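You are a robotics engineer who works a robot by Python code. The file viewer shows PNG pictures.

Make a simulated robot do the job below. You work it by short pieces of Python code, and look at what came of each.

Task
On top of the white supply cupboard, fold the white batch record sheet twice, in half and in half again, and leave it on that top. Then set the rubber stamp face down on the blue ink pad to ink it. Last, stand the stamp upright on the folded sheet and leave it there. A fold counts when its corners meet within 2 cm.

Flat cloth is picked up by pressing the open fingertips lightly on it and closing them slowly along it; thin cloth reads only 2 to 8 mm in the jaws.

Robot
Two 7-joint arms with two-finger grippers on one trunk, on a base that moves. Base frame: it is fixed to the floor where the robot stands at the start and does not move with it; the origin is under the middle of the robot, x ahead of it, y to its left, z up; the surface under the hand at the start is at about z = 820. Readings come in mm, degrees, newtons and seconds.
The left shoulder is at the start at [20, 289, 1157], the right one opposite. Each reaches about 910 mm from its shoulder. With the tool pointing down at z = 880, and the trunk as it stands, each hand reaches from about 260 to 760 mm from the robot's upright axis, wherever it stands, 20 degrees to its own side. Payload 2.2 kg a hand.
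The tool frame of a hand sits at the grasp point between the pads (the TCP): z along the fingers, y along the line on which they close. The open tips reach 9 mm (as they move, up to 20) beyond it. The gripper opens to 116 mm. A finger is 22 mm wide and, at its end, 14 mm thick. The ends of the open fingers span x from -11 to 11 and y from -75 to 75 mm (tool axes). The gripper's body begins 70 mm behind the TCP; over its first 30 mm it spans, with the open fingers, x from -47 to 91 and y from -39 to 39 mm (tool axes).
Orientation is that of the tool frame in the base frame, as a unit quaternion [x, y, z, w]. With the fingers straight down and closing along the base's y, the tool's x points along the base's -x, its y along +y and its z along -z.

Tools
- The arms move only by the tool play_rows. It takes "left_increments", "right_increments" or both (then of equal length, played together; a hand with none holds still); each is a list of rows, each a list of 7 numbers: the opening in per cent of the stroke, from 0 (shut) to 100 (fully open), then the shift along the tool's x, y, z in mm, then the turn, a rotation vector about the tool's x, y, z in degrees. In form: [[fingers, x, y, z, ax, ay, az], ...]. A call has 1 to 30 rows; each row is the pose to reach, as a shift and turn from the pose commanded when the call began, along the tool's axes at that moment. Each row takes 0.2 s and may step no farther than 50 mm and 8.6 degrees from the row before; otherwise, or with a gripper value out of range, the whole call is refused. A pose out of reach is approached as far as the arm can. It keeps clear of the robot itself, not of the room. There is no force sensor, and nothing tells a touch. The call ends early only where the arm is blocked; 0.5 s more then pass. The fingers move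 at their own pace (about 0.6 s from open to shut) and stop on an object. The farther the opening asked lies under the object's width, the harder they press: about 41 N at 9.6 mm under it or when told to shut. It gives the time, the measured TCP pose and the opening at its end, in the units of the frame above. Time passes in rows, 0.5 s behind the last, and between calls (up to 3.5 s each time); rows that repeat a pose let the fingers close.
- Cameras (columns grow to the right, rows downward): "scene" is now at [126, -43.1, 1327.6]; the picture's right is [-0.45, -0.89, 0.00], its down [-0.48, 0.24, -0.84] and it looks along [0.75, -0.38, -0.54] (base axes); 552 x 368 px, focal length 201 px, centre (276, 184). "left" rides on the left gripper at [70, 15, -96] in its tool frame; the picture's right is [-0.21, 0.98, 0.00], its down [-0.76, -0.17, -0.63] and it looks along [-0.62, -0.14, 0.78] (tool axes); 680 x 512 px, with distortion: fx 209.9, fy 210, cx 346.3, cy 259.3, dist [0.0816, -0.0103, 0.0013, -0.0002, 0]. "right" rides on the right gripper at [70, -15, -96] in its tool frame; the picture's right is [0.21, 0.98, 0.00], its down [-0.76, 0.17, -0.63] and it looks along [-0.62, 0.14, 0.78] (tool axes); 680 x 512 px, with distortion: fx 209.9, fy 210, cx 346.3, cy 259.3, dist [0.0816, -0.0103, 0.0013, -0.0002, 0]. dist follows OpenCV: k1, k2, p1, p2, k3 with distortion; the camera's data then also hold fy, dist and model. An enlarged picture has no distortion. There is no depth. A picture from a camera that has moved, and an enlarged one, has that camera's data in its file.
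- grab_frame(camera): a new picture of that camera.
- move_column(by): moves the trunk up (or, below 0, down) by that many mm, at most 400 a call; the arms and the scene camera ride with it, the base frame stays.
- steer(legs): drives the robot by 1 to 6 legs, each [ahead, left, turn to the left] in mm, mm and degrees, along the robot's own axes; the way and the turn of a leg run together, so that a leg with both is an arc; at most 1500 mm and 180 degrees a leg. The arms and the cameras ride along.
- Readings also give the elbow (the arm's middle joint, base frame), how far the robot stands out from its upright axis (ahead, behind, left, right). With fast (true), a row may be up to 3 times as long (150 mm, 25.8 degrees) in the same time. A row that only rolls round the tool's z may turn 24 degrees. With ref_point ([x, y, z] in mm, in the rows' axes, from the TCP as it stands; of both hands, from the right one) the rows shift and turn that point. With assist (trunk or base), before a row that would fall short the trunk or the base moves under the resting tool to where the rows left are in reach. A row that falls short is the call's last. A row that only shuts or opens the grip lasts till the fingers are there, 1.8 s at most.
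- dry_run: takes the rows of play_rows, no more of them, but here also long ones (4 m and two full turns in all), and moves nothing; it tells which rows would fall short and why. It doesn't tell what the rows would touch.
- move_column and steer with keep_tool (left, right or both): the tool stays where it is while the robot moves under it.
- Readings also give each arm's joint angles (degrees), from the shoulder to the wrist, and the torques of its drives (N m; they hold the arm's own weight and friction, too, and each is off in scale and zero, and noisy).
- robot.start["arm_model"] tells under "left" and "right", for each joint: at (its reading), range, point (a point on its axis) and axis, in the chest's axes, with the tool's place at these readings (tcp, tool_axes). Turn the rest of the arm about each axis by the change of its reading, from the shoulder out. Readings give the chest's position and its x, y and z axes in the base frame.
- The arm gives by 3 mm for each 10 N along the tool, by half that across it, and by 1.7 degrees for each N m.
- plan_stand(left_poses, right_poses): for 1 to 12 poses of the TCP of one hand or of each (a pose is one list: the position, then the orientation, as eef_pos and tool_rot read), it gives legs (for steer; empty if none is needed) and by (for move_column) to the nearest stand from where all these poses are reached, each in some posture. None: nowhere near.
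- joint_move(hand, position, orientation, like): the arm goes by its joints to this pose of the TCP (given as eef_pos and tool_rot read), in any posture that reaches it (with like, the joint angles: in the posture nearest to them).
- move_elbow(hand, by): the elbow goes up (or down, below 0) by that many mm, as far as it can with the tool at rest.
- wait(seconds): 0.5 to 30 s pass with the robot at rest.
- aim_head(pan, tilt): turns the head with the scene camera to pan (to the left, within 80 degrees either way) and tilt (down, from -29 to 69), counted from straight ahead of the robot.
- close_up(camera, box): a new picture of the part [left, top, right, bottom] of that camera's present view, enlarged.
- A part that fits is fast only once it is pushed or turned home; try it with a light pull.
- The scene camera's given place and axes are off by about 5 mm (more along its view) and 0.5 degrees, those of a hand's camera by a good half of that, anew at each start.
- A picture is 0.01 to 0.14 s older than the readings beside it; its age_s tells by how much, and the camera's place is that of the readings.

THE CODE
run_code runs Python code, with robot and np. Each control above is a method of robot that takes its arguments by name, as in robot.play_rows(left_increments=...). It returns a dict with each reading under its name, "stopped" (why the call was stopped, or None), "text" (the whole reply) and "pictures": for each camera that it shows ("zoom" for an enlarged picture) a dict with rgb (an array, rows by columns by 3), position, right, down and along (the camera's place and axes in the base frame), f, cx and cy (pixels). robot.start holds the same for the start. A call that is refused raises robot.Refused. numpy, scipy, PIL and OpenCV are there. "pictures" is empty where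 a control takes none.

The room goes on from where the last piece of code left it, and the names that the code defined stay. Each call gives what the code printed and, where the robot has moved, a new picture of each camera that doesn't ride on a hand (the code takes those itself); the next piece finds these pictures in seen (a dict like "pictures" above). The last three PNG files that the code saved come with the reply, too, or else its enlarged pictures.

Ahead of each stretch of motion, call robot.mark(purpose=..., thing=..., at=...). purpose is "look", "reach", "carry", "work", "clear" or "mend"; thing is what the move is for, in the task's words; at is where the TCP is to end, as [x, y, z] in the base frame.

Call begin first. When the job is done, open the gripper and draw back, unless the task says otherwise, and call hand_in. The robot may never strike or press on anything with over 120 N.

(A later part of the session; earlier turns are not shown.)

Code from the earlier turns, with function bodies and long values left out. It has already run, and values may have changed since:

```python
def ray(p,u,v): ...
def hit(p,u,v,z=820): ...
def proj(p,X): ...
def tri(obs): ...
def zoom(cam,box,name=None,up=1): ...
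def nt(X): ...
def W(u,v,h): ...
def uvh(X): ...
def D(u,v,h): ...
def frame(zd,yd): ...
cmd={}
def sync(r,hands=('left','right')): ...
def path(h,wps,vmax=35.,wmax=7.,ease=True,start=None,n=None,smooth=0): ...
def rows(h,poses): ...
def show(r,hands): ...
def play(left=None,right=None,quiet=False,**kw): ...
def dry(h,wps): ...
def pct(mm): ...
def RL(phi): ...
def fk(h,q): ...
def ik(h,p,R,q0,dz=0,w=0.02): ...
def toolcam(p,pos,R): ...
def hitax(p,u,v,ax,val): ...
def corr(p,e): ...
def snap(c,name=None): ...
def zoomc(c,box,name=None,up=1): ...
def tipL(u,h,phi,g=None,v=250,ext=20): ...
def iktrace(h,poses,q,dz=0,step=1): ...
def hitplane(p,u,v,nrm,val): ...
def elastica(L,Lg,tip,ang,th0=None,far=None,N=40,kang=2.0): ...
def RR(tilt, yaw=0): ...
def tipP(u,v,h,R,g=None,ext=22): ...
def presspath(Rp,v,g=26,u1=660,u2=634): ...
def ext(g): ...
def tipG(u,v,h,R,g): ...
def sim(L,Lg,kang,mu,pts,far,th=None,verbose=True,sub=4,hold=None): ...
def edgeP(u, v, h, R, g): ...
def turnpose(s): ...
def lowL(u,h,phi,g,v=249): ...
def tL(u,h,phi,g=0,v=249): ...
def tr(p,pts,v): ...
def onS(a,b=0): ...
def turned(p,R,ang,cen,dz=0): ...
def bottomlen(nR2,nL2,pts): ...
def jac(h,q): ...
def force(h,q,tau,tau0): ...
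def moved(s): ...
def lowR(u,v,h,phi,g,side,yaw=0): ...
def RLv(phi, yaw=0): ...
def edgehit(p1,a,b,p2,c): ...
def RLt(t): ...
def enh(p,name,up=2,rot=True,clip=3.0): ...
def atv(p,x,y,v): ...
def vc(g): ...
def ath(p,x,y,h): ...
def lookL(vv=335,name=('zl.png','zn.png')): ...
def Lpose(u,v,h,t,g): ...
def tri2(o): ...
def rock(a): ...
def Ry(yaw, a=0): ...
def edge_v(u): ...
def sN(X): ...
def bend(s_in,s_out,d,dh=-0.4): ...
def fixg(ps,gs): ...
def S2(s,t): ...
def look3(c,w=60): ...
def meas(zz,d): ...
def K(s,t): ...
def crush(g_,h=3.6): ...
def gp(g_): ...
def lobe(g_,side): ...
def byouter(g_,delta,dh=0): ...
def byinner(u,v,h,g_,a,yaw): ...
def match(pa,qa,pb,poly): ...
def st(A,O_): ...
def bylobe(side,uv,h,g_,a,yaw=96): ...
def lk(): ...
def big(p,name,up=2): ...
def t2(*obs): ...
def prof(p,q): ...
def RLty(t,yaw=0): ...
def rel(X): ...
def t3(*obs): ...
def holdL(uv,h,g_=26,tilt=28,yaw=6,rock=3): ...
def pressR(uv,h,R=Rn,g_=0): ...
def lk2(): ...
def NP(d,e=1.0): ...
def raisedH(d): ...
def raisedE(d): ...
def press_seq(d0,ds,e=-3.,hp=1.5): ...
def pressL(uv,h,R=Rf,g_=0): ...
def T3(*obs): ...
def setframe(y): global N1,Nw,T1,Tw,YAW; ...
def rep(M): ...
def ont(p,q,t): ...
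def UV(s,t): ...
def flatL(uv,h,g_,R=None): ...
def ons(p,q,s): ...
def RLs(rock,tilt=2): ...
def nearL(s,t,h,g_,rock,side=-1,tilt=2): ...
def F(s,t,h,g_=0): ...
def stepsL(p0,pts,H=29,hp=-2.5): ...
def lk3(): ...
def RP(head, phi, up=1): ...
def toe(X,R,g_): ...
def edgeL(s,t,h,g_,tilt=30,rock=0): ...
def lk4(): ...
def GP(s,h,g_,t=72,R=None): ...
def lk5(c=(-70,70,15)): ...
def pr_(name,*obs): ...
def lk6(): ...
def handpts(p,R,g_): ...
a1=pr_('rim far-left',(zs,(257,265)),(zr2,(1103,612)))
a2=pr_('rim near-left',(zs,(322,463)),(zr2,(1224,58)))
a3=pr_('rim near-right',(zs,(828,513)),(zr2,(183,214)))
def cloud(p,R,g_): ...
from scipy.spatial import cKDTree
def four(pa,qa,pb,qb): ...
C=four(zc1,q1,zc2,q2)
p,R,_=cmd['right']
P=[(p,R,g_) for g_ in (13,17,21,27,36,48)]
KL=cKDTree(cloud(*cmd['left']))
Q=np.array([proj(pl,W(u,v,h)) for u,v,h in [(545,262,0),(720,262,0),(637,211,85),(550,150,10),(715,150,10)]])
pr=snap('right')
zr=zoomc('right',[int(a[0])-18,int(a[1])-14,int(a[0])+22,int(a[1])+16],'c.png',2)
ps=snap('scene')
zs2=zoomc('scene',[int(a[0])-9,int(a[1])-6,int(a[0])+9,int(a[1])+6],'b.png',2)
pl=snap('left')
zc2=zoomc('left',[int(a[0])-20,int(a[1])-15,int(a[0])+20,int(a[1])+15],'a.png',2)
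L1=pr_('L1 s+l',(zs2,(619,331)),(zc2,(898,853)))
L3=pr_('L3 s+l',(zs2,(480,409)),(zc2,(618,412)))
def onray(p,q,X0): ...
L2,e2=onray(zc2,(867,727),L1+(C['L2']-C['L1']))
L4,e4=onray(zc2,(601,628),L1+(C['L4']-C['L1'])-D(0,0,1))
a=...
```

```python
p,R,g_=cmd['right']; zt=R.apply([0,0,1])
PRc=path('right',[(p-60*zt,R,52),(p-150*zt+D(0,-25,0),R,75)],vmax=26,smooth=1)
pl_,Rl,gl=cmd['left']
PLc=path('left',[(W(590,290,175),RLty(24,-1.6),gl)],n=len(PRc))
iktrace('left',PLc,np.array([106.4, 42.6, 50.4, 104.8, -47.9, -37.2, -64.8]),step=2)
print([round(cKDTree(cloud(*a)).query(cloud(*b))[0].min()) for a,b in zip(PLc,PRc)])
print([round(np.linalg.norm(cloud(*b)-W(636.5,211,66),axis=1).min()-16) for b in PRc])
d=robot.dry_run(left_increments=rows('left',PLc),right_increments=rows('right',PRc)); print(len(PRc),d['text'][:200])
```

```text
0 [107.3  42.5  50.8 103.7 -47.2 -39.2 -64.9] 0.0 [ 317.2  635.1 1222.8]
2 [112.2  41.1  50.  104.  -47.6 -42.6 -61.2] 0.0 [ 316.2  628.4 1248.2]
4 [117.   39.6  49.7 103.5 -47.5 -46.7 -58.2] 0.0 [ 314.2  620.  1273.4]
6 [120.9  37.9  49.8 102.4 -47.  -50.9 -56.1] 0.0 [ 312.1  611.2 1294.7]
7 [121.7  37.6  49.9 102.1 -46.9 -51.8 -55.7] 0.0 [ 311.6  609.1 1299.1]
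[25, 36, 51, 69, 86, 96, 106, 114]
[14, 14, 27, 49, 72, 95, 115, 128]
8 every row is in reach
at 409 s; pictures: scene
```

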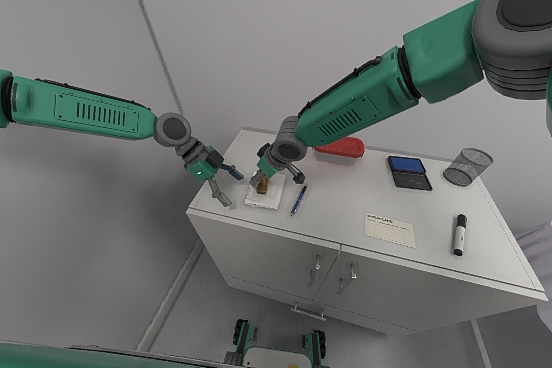

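```python
robot.mark(purpose='clear',thing='rubber stamp',at=[float(x) for x in PRc[-1][0]])
r=play(left=PLc,right=PRc)
ps=snap('scene'); a=proj(ps,W(635,205,25))
zs=zoomc('scene',[int(a[0])-39,int(a[1])-24,int(a[0])+39,int(a[1])+28],'b.png',2)
pl=snap('left'); a=proj(pl,W(700,249,13)); print(a)
zc3=zoomc('left',[int(a[0])-16,int(a[1])-12,int(a[0])+16,int(a[1])+12],'a.png',2); enh(zc3,'a.png')
pr=snap('right'); a=proj(pr,W(700,249,13)); print(a)
zr=zoomc('right',[int(a[0])-16,int(a[1])-12,int(a[0])+16,int(a[1])+12],'c.png',2); enh(zr,'c.png')
```

```text
left uvh [589.2 289.4 173.2] err [-0.8 -0.6 -1.8] rot err 0.6 gap 85.5 elbow nt [ 307.8  611.  1301.4] q [121.8, 38.0, 49.8, 103.3, -47.2, -51.1, -54.9] tau [22.92, -1.79, 4.39, -3.94, 0.29, 0.37, -0.35]
right uvh [599.  119.4 189.8] err [-2.8 -0.4 -1.1] rot err 0.4 gap 85.2 elbow nt [ 455.9 -194.4 1381.8] q [131.1, 9.1, 45.8, 107.2, -65.2, -22.2, 20.9] tau [20.01, 2.92, 6.74, -5.71, -0.07, 0.68, 0.07]
chest [129.3, 28.5, 1160.5] stopped None
[454.8 106.9]
[322.1 182.8]
at 411 s; pictures: scene, b.png, a.png, c.png
```

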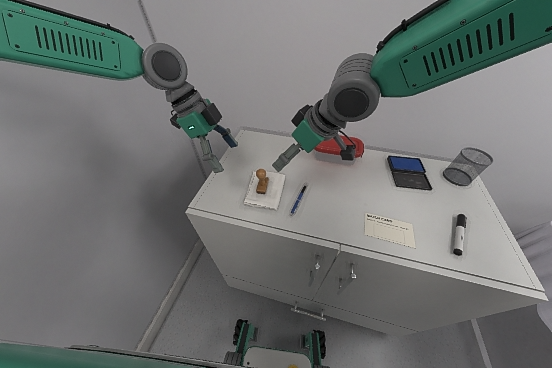

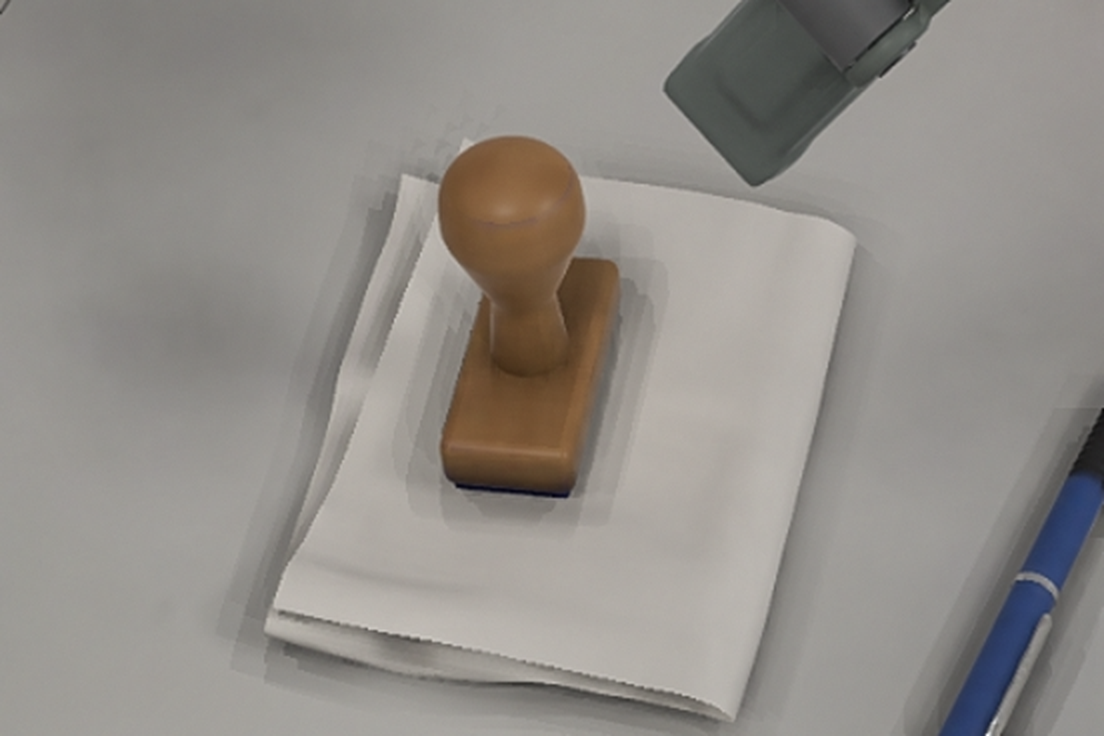

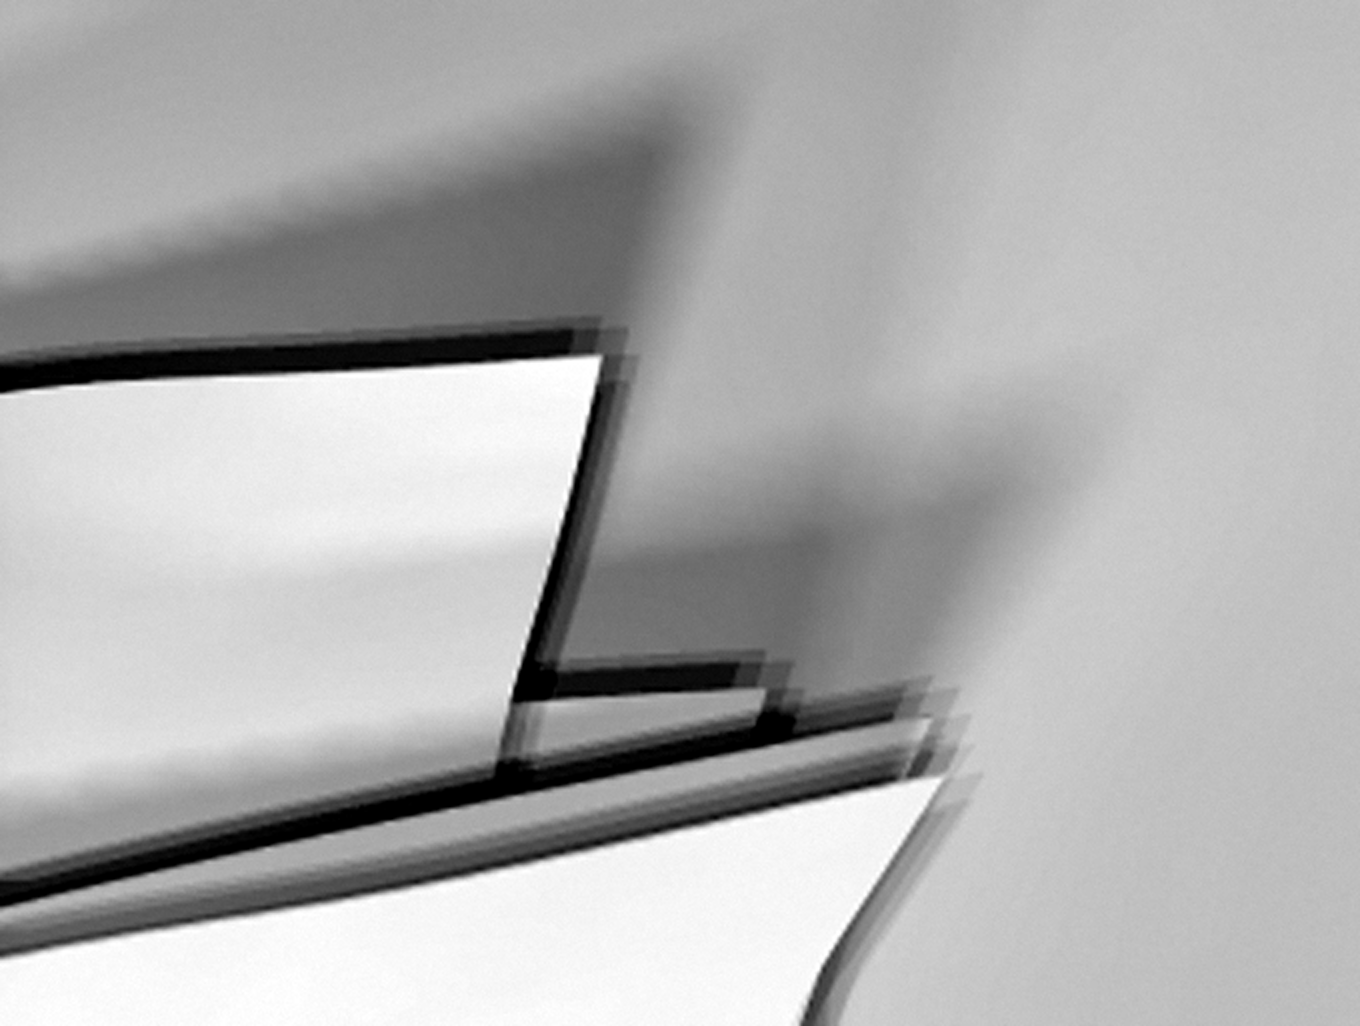

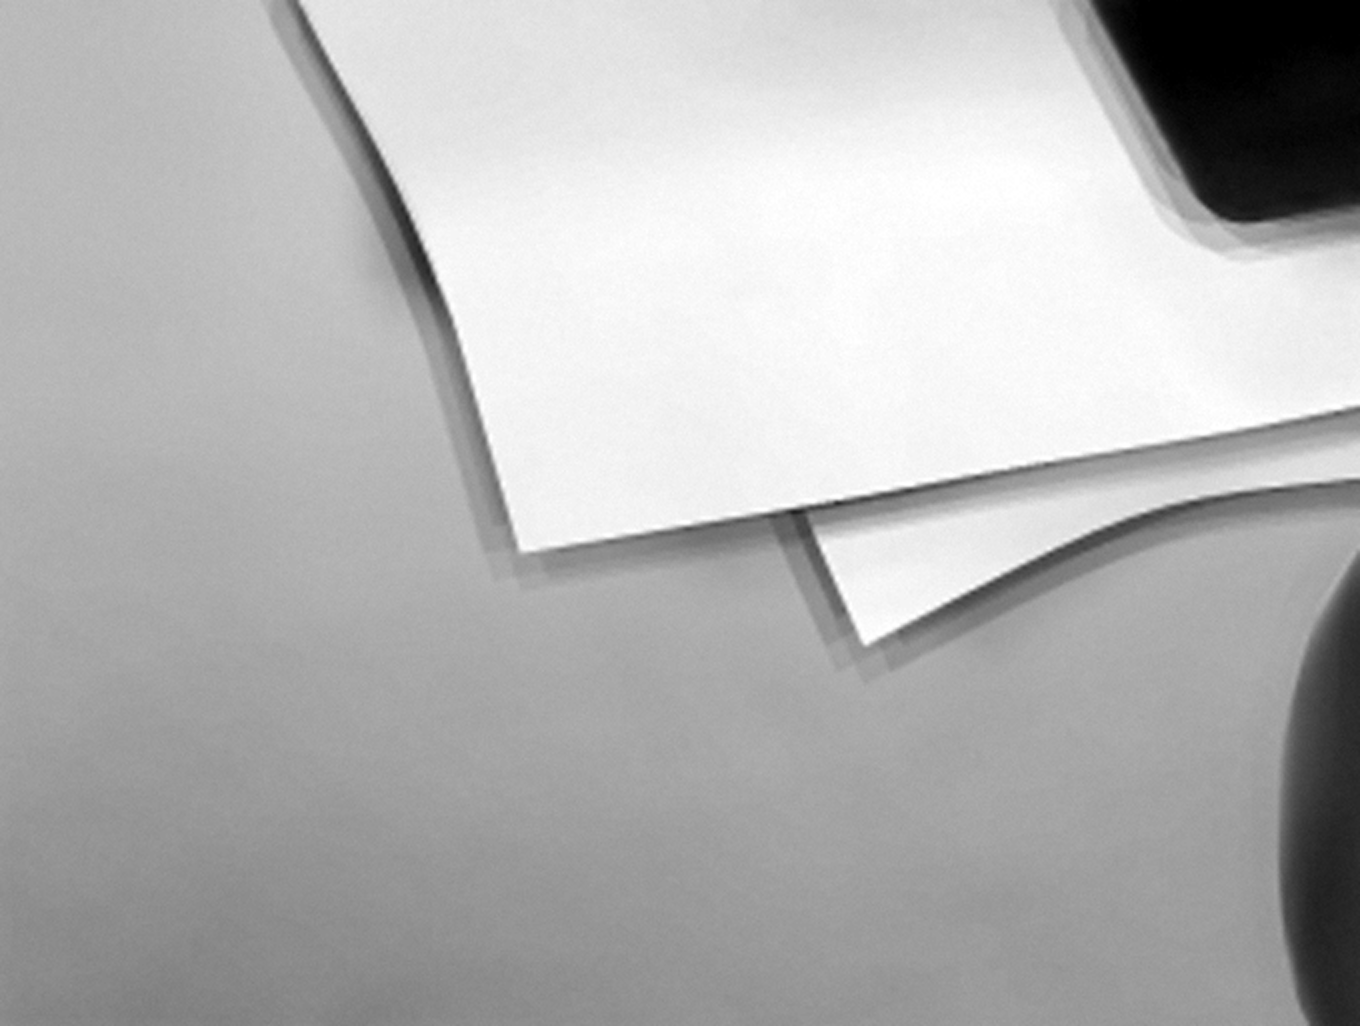

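```python
L1=pr_('L1 l+r',(zc3,(943,776)),(zr,(521,552)))
L3=pr_('L3 l+r',(zc3,(602,354)),(zr,(865,646)))
print('13',round(np.linalg.norm(L1-L3),1))
q3={'L1':(943,776),'L2':(932,716),'L3':(602,354),'L4':(766,688)}
q2={'L1':(898,853),'L2':(867,727),'L3':(618,412),'L4':(601,628)}
C2=four(zc2,q2,zc3,q3)
a=proj(ps,W(720,-120,10)); zall=zoomc('scene',[225,120,505,275],'a.png',2)
print('pad rim px now',[np.round(2*proj(zall,X)).tolist() for X in (a1,a2,a3)],'pen',np.round(2*proj(zall,W(552,107,6))),np.round(2*proj(zall,W(691,72,4))))
pr=snap('right'); a=proj(pr,W(636,211,35))
zr3=zoomc('right',[int(a[0])-75,int(a[1])-58,int(a[0])+75,int(a[1])+55],'c.png',2)
```

```text
L1 l+r [705.5 243.6  18.2] [0.7 0.7]
L3 l+r [694.5 256.4  14.2] [0.8 0.8]
13 17.4
L1 [706.5 242.1  17. ] [0.5 0.5]
L2 [707.3 241.7  13.7] [0.5 0.5]
L3 [695.4 255.   13.2] [0.5 0.5]
L4 [703.8 241.2   9.7] [0.5 0.5]
{'L1L2': 3.4, 'L1L3': 17.5, 'L1L4': 7.9, 'L2L3': 17.9, 'L2L4': 5.3, 'L3L4': 16.6}
pad rim px now [[646.0, 201.0], [663.0, 252.0], [793.0, 266.0]] pen [260. 432.] [324. 304.]
at 411 s; pictures: a.png, c.png
```

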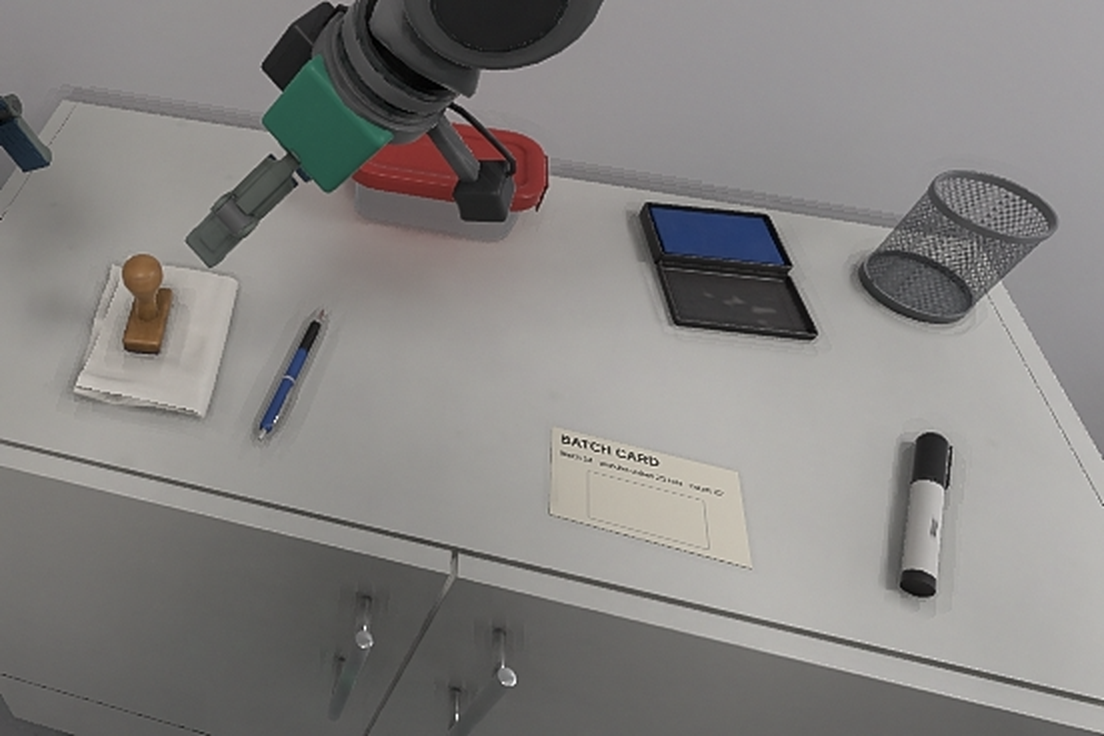

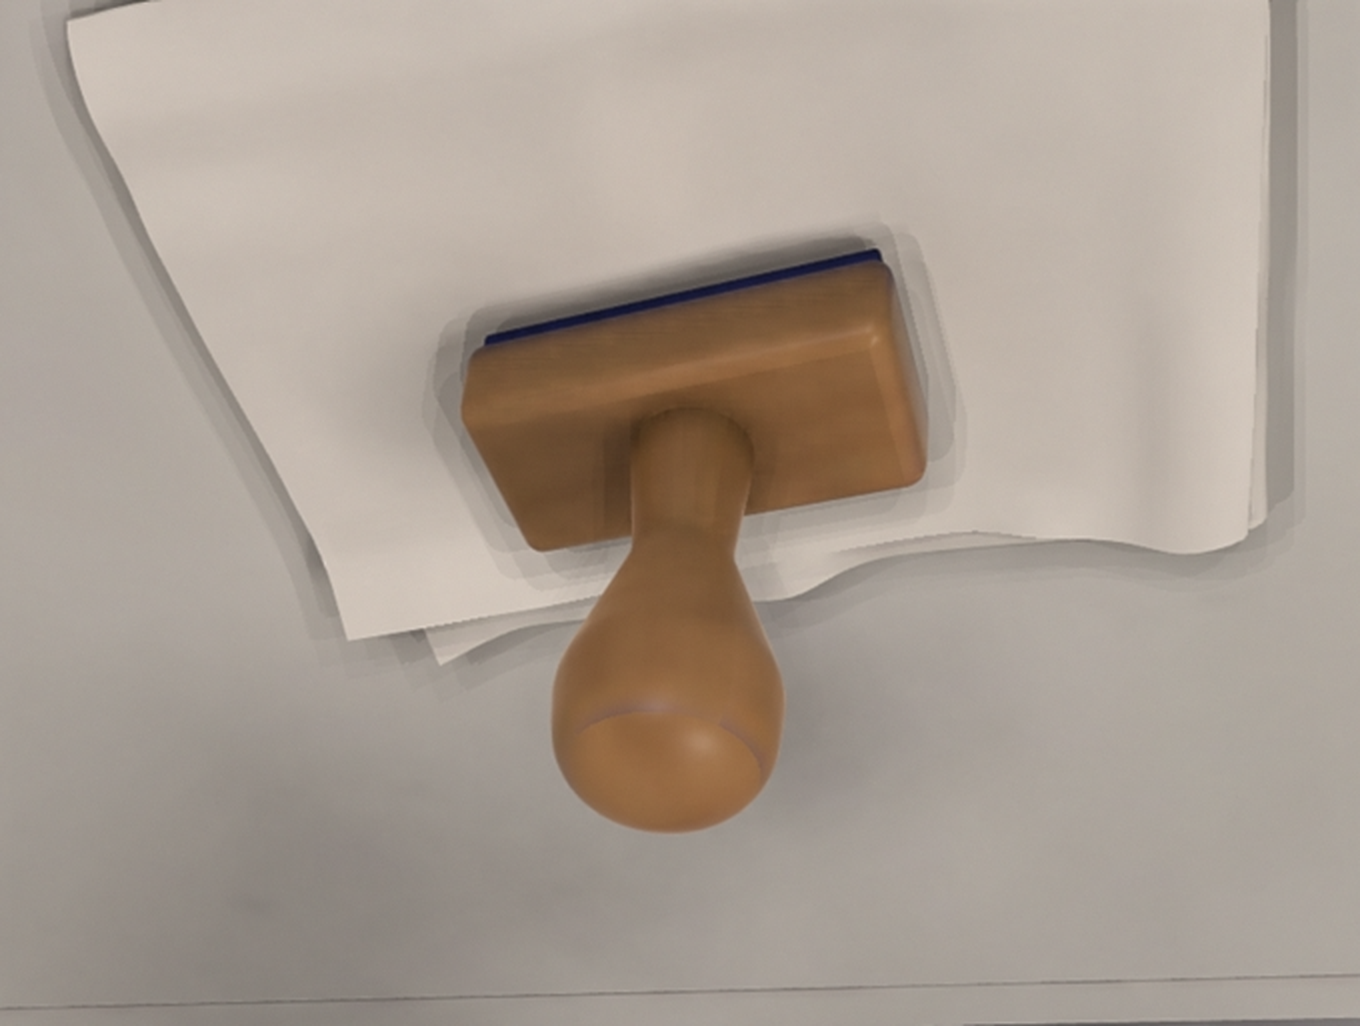

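```python
robot.wait(seconds=3)
pl=snap('left'); a=proj(pl,W(700,249,13))
zc4=zoomc('left',[438,94,470,118],'a.png',2); enh(zc4,'a.png')
zr4=zoomc('right',[306,170,338,194],'c.png',2); enh(zr4,'c.png')
```

```text
at 414 s; pictures: scene, a.png, c.png
```

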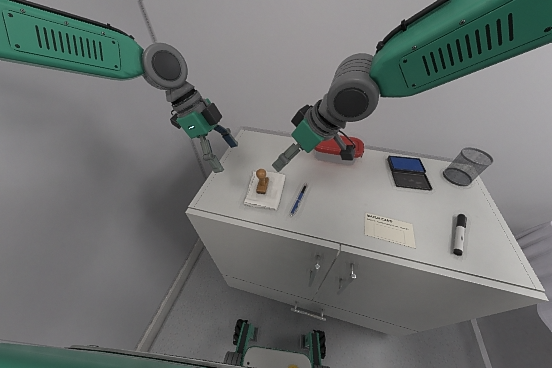

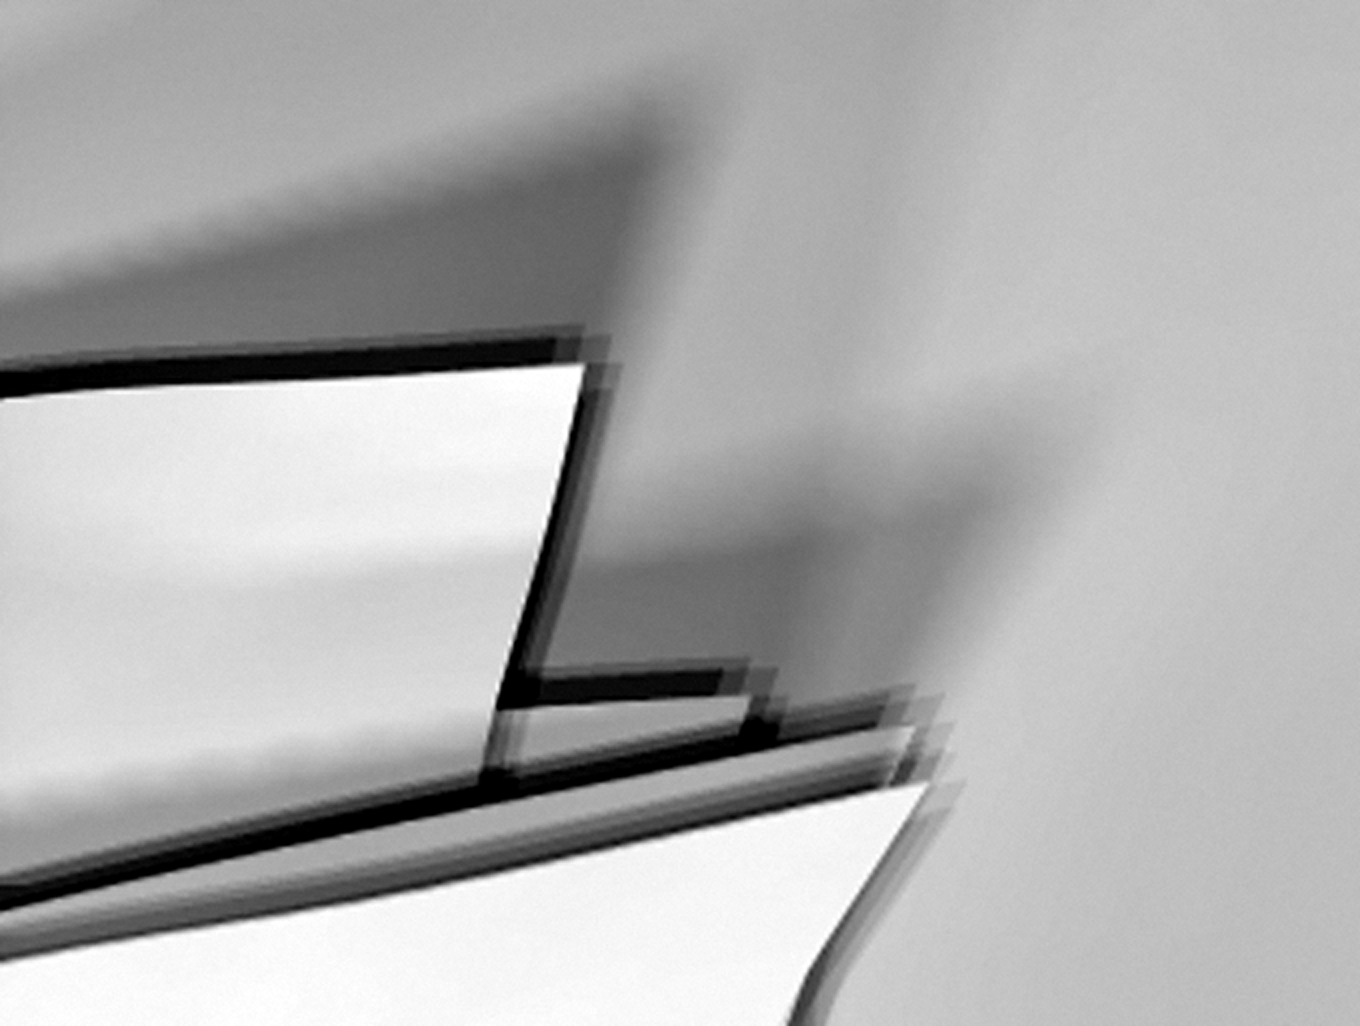

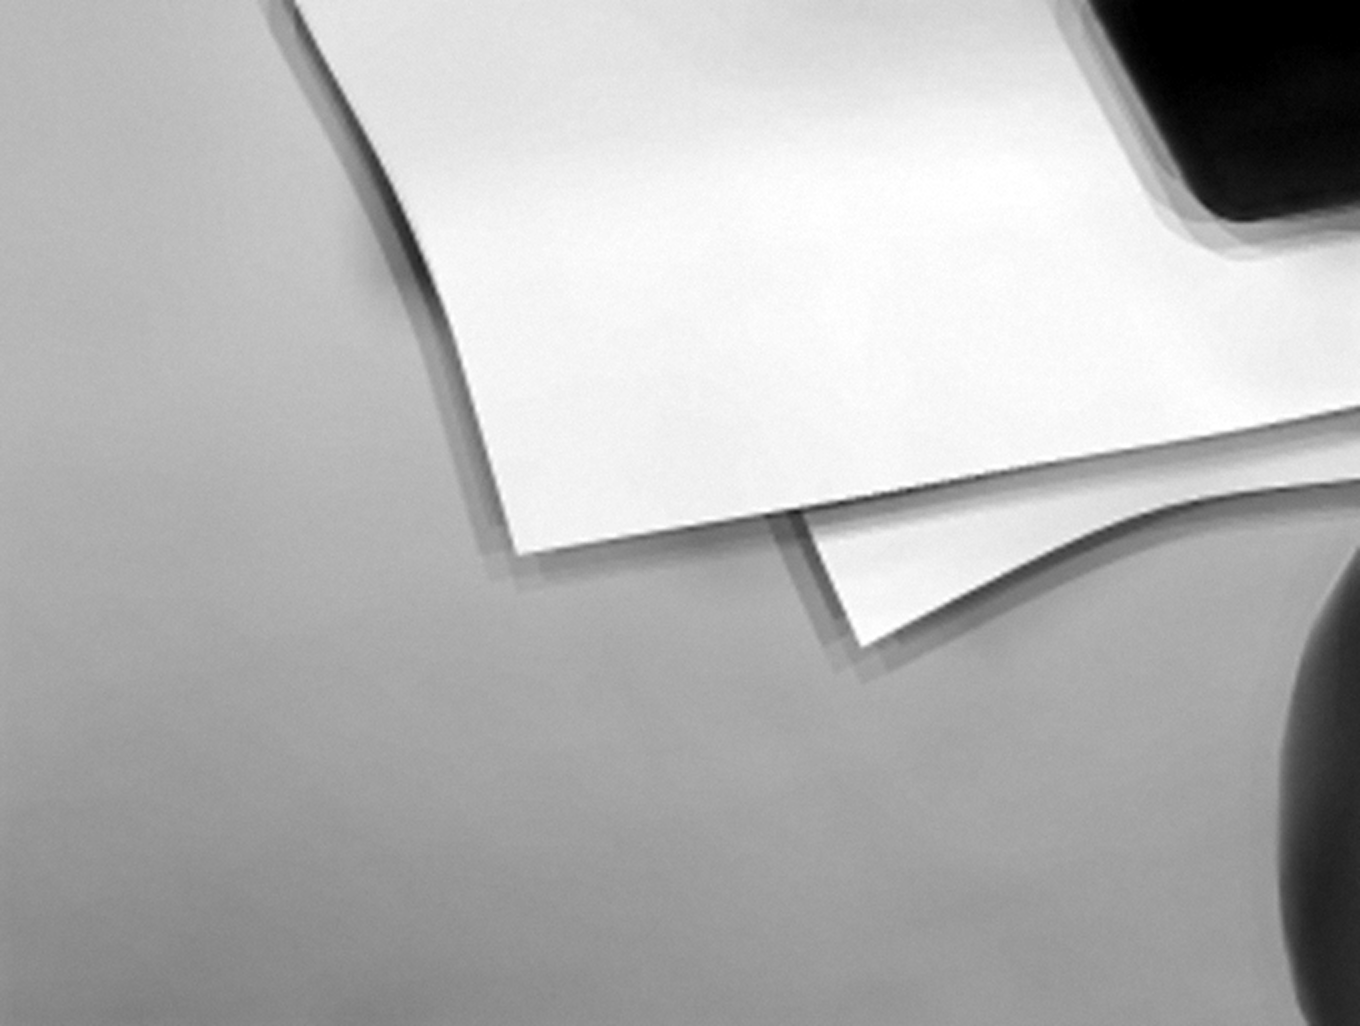

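Request:
hand_in()

```text
Handed in.
```

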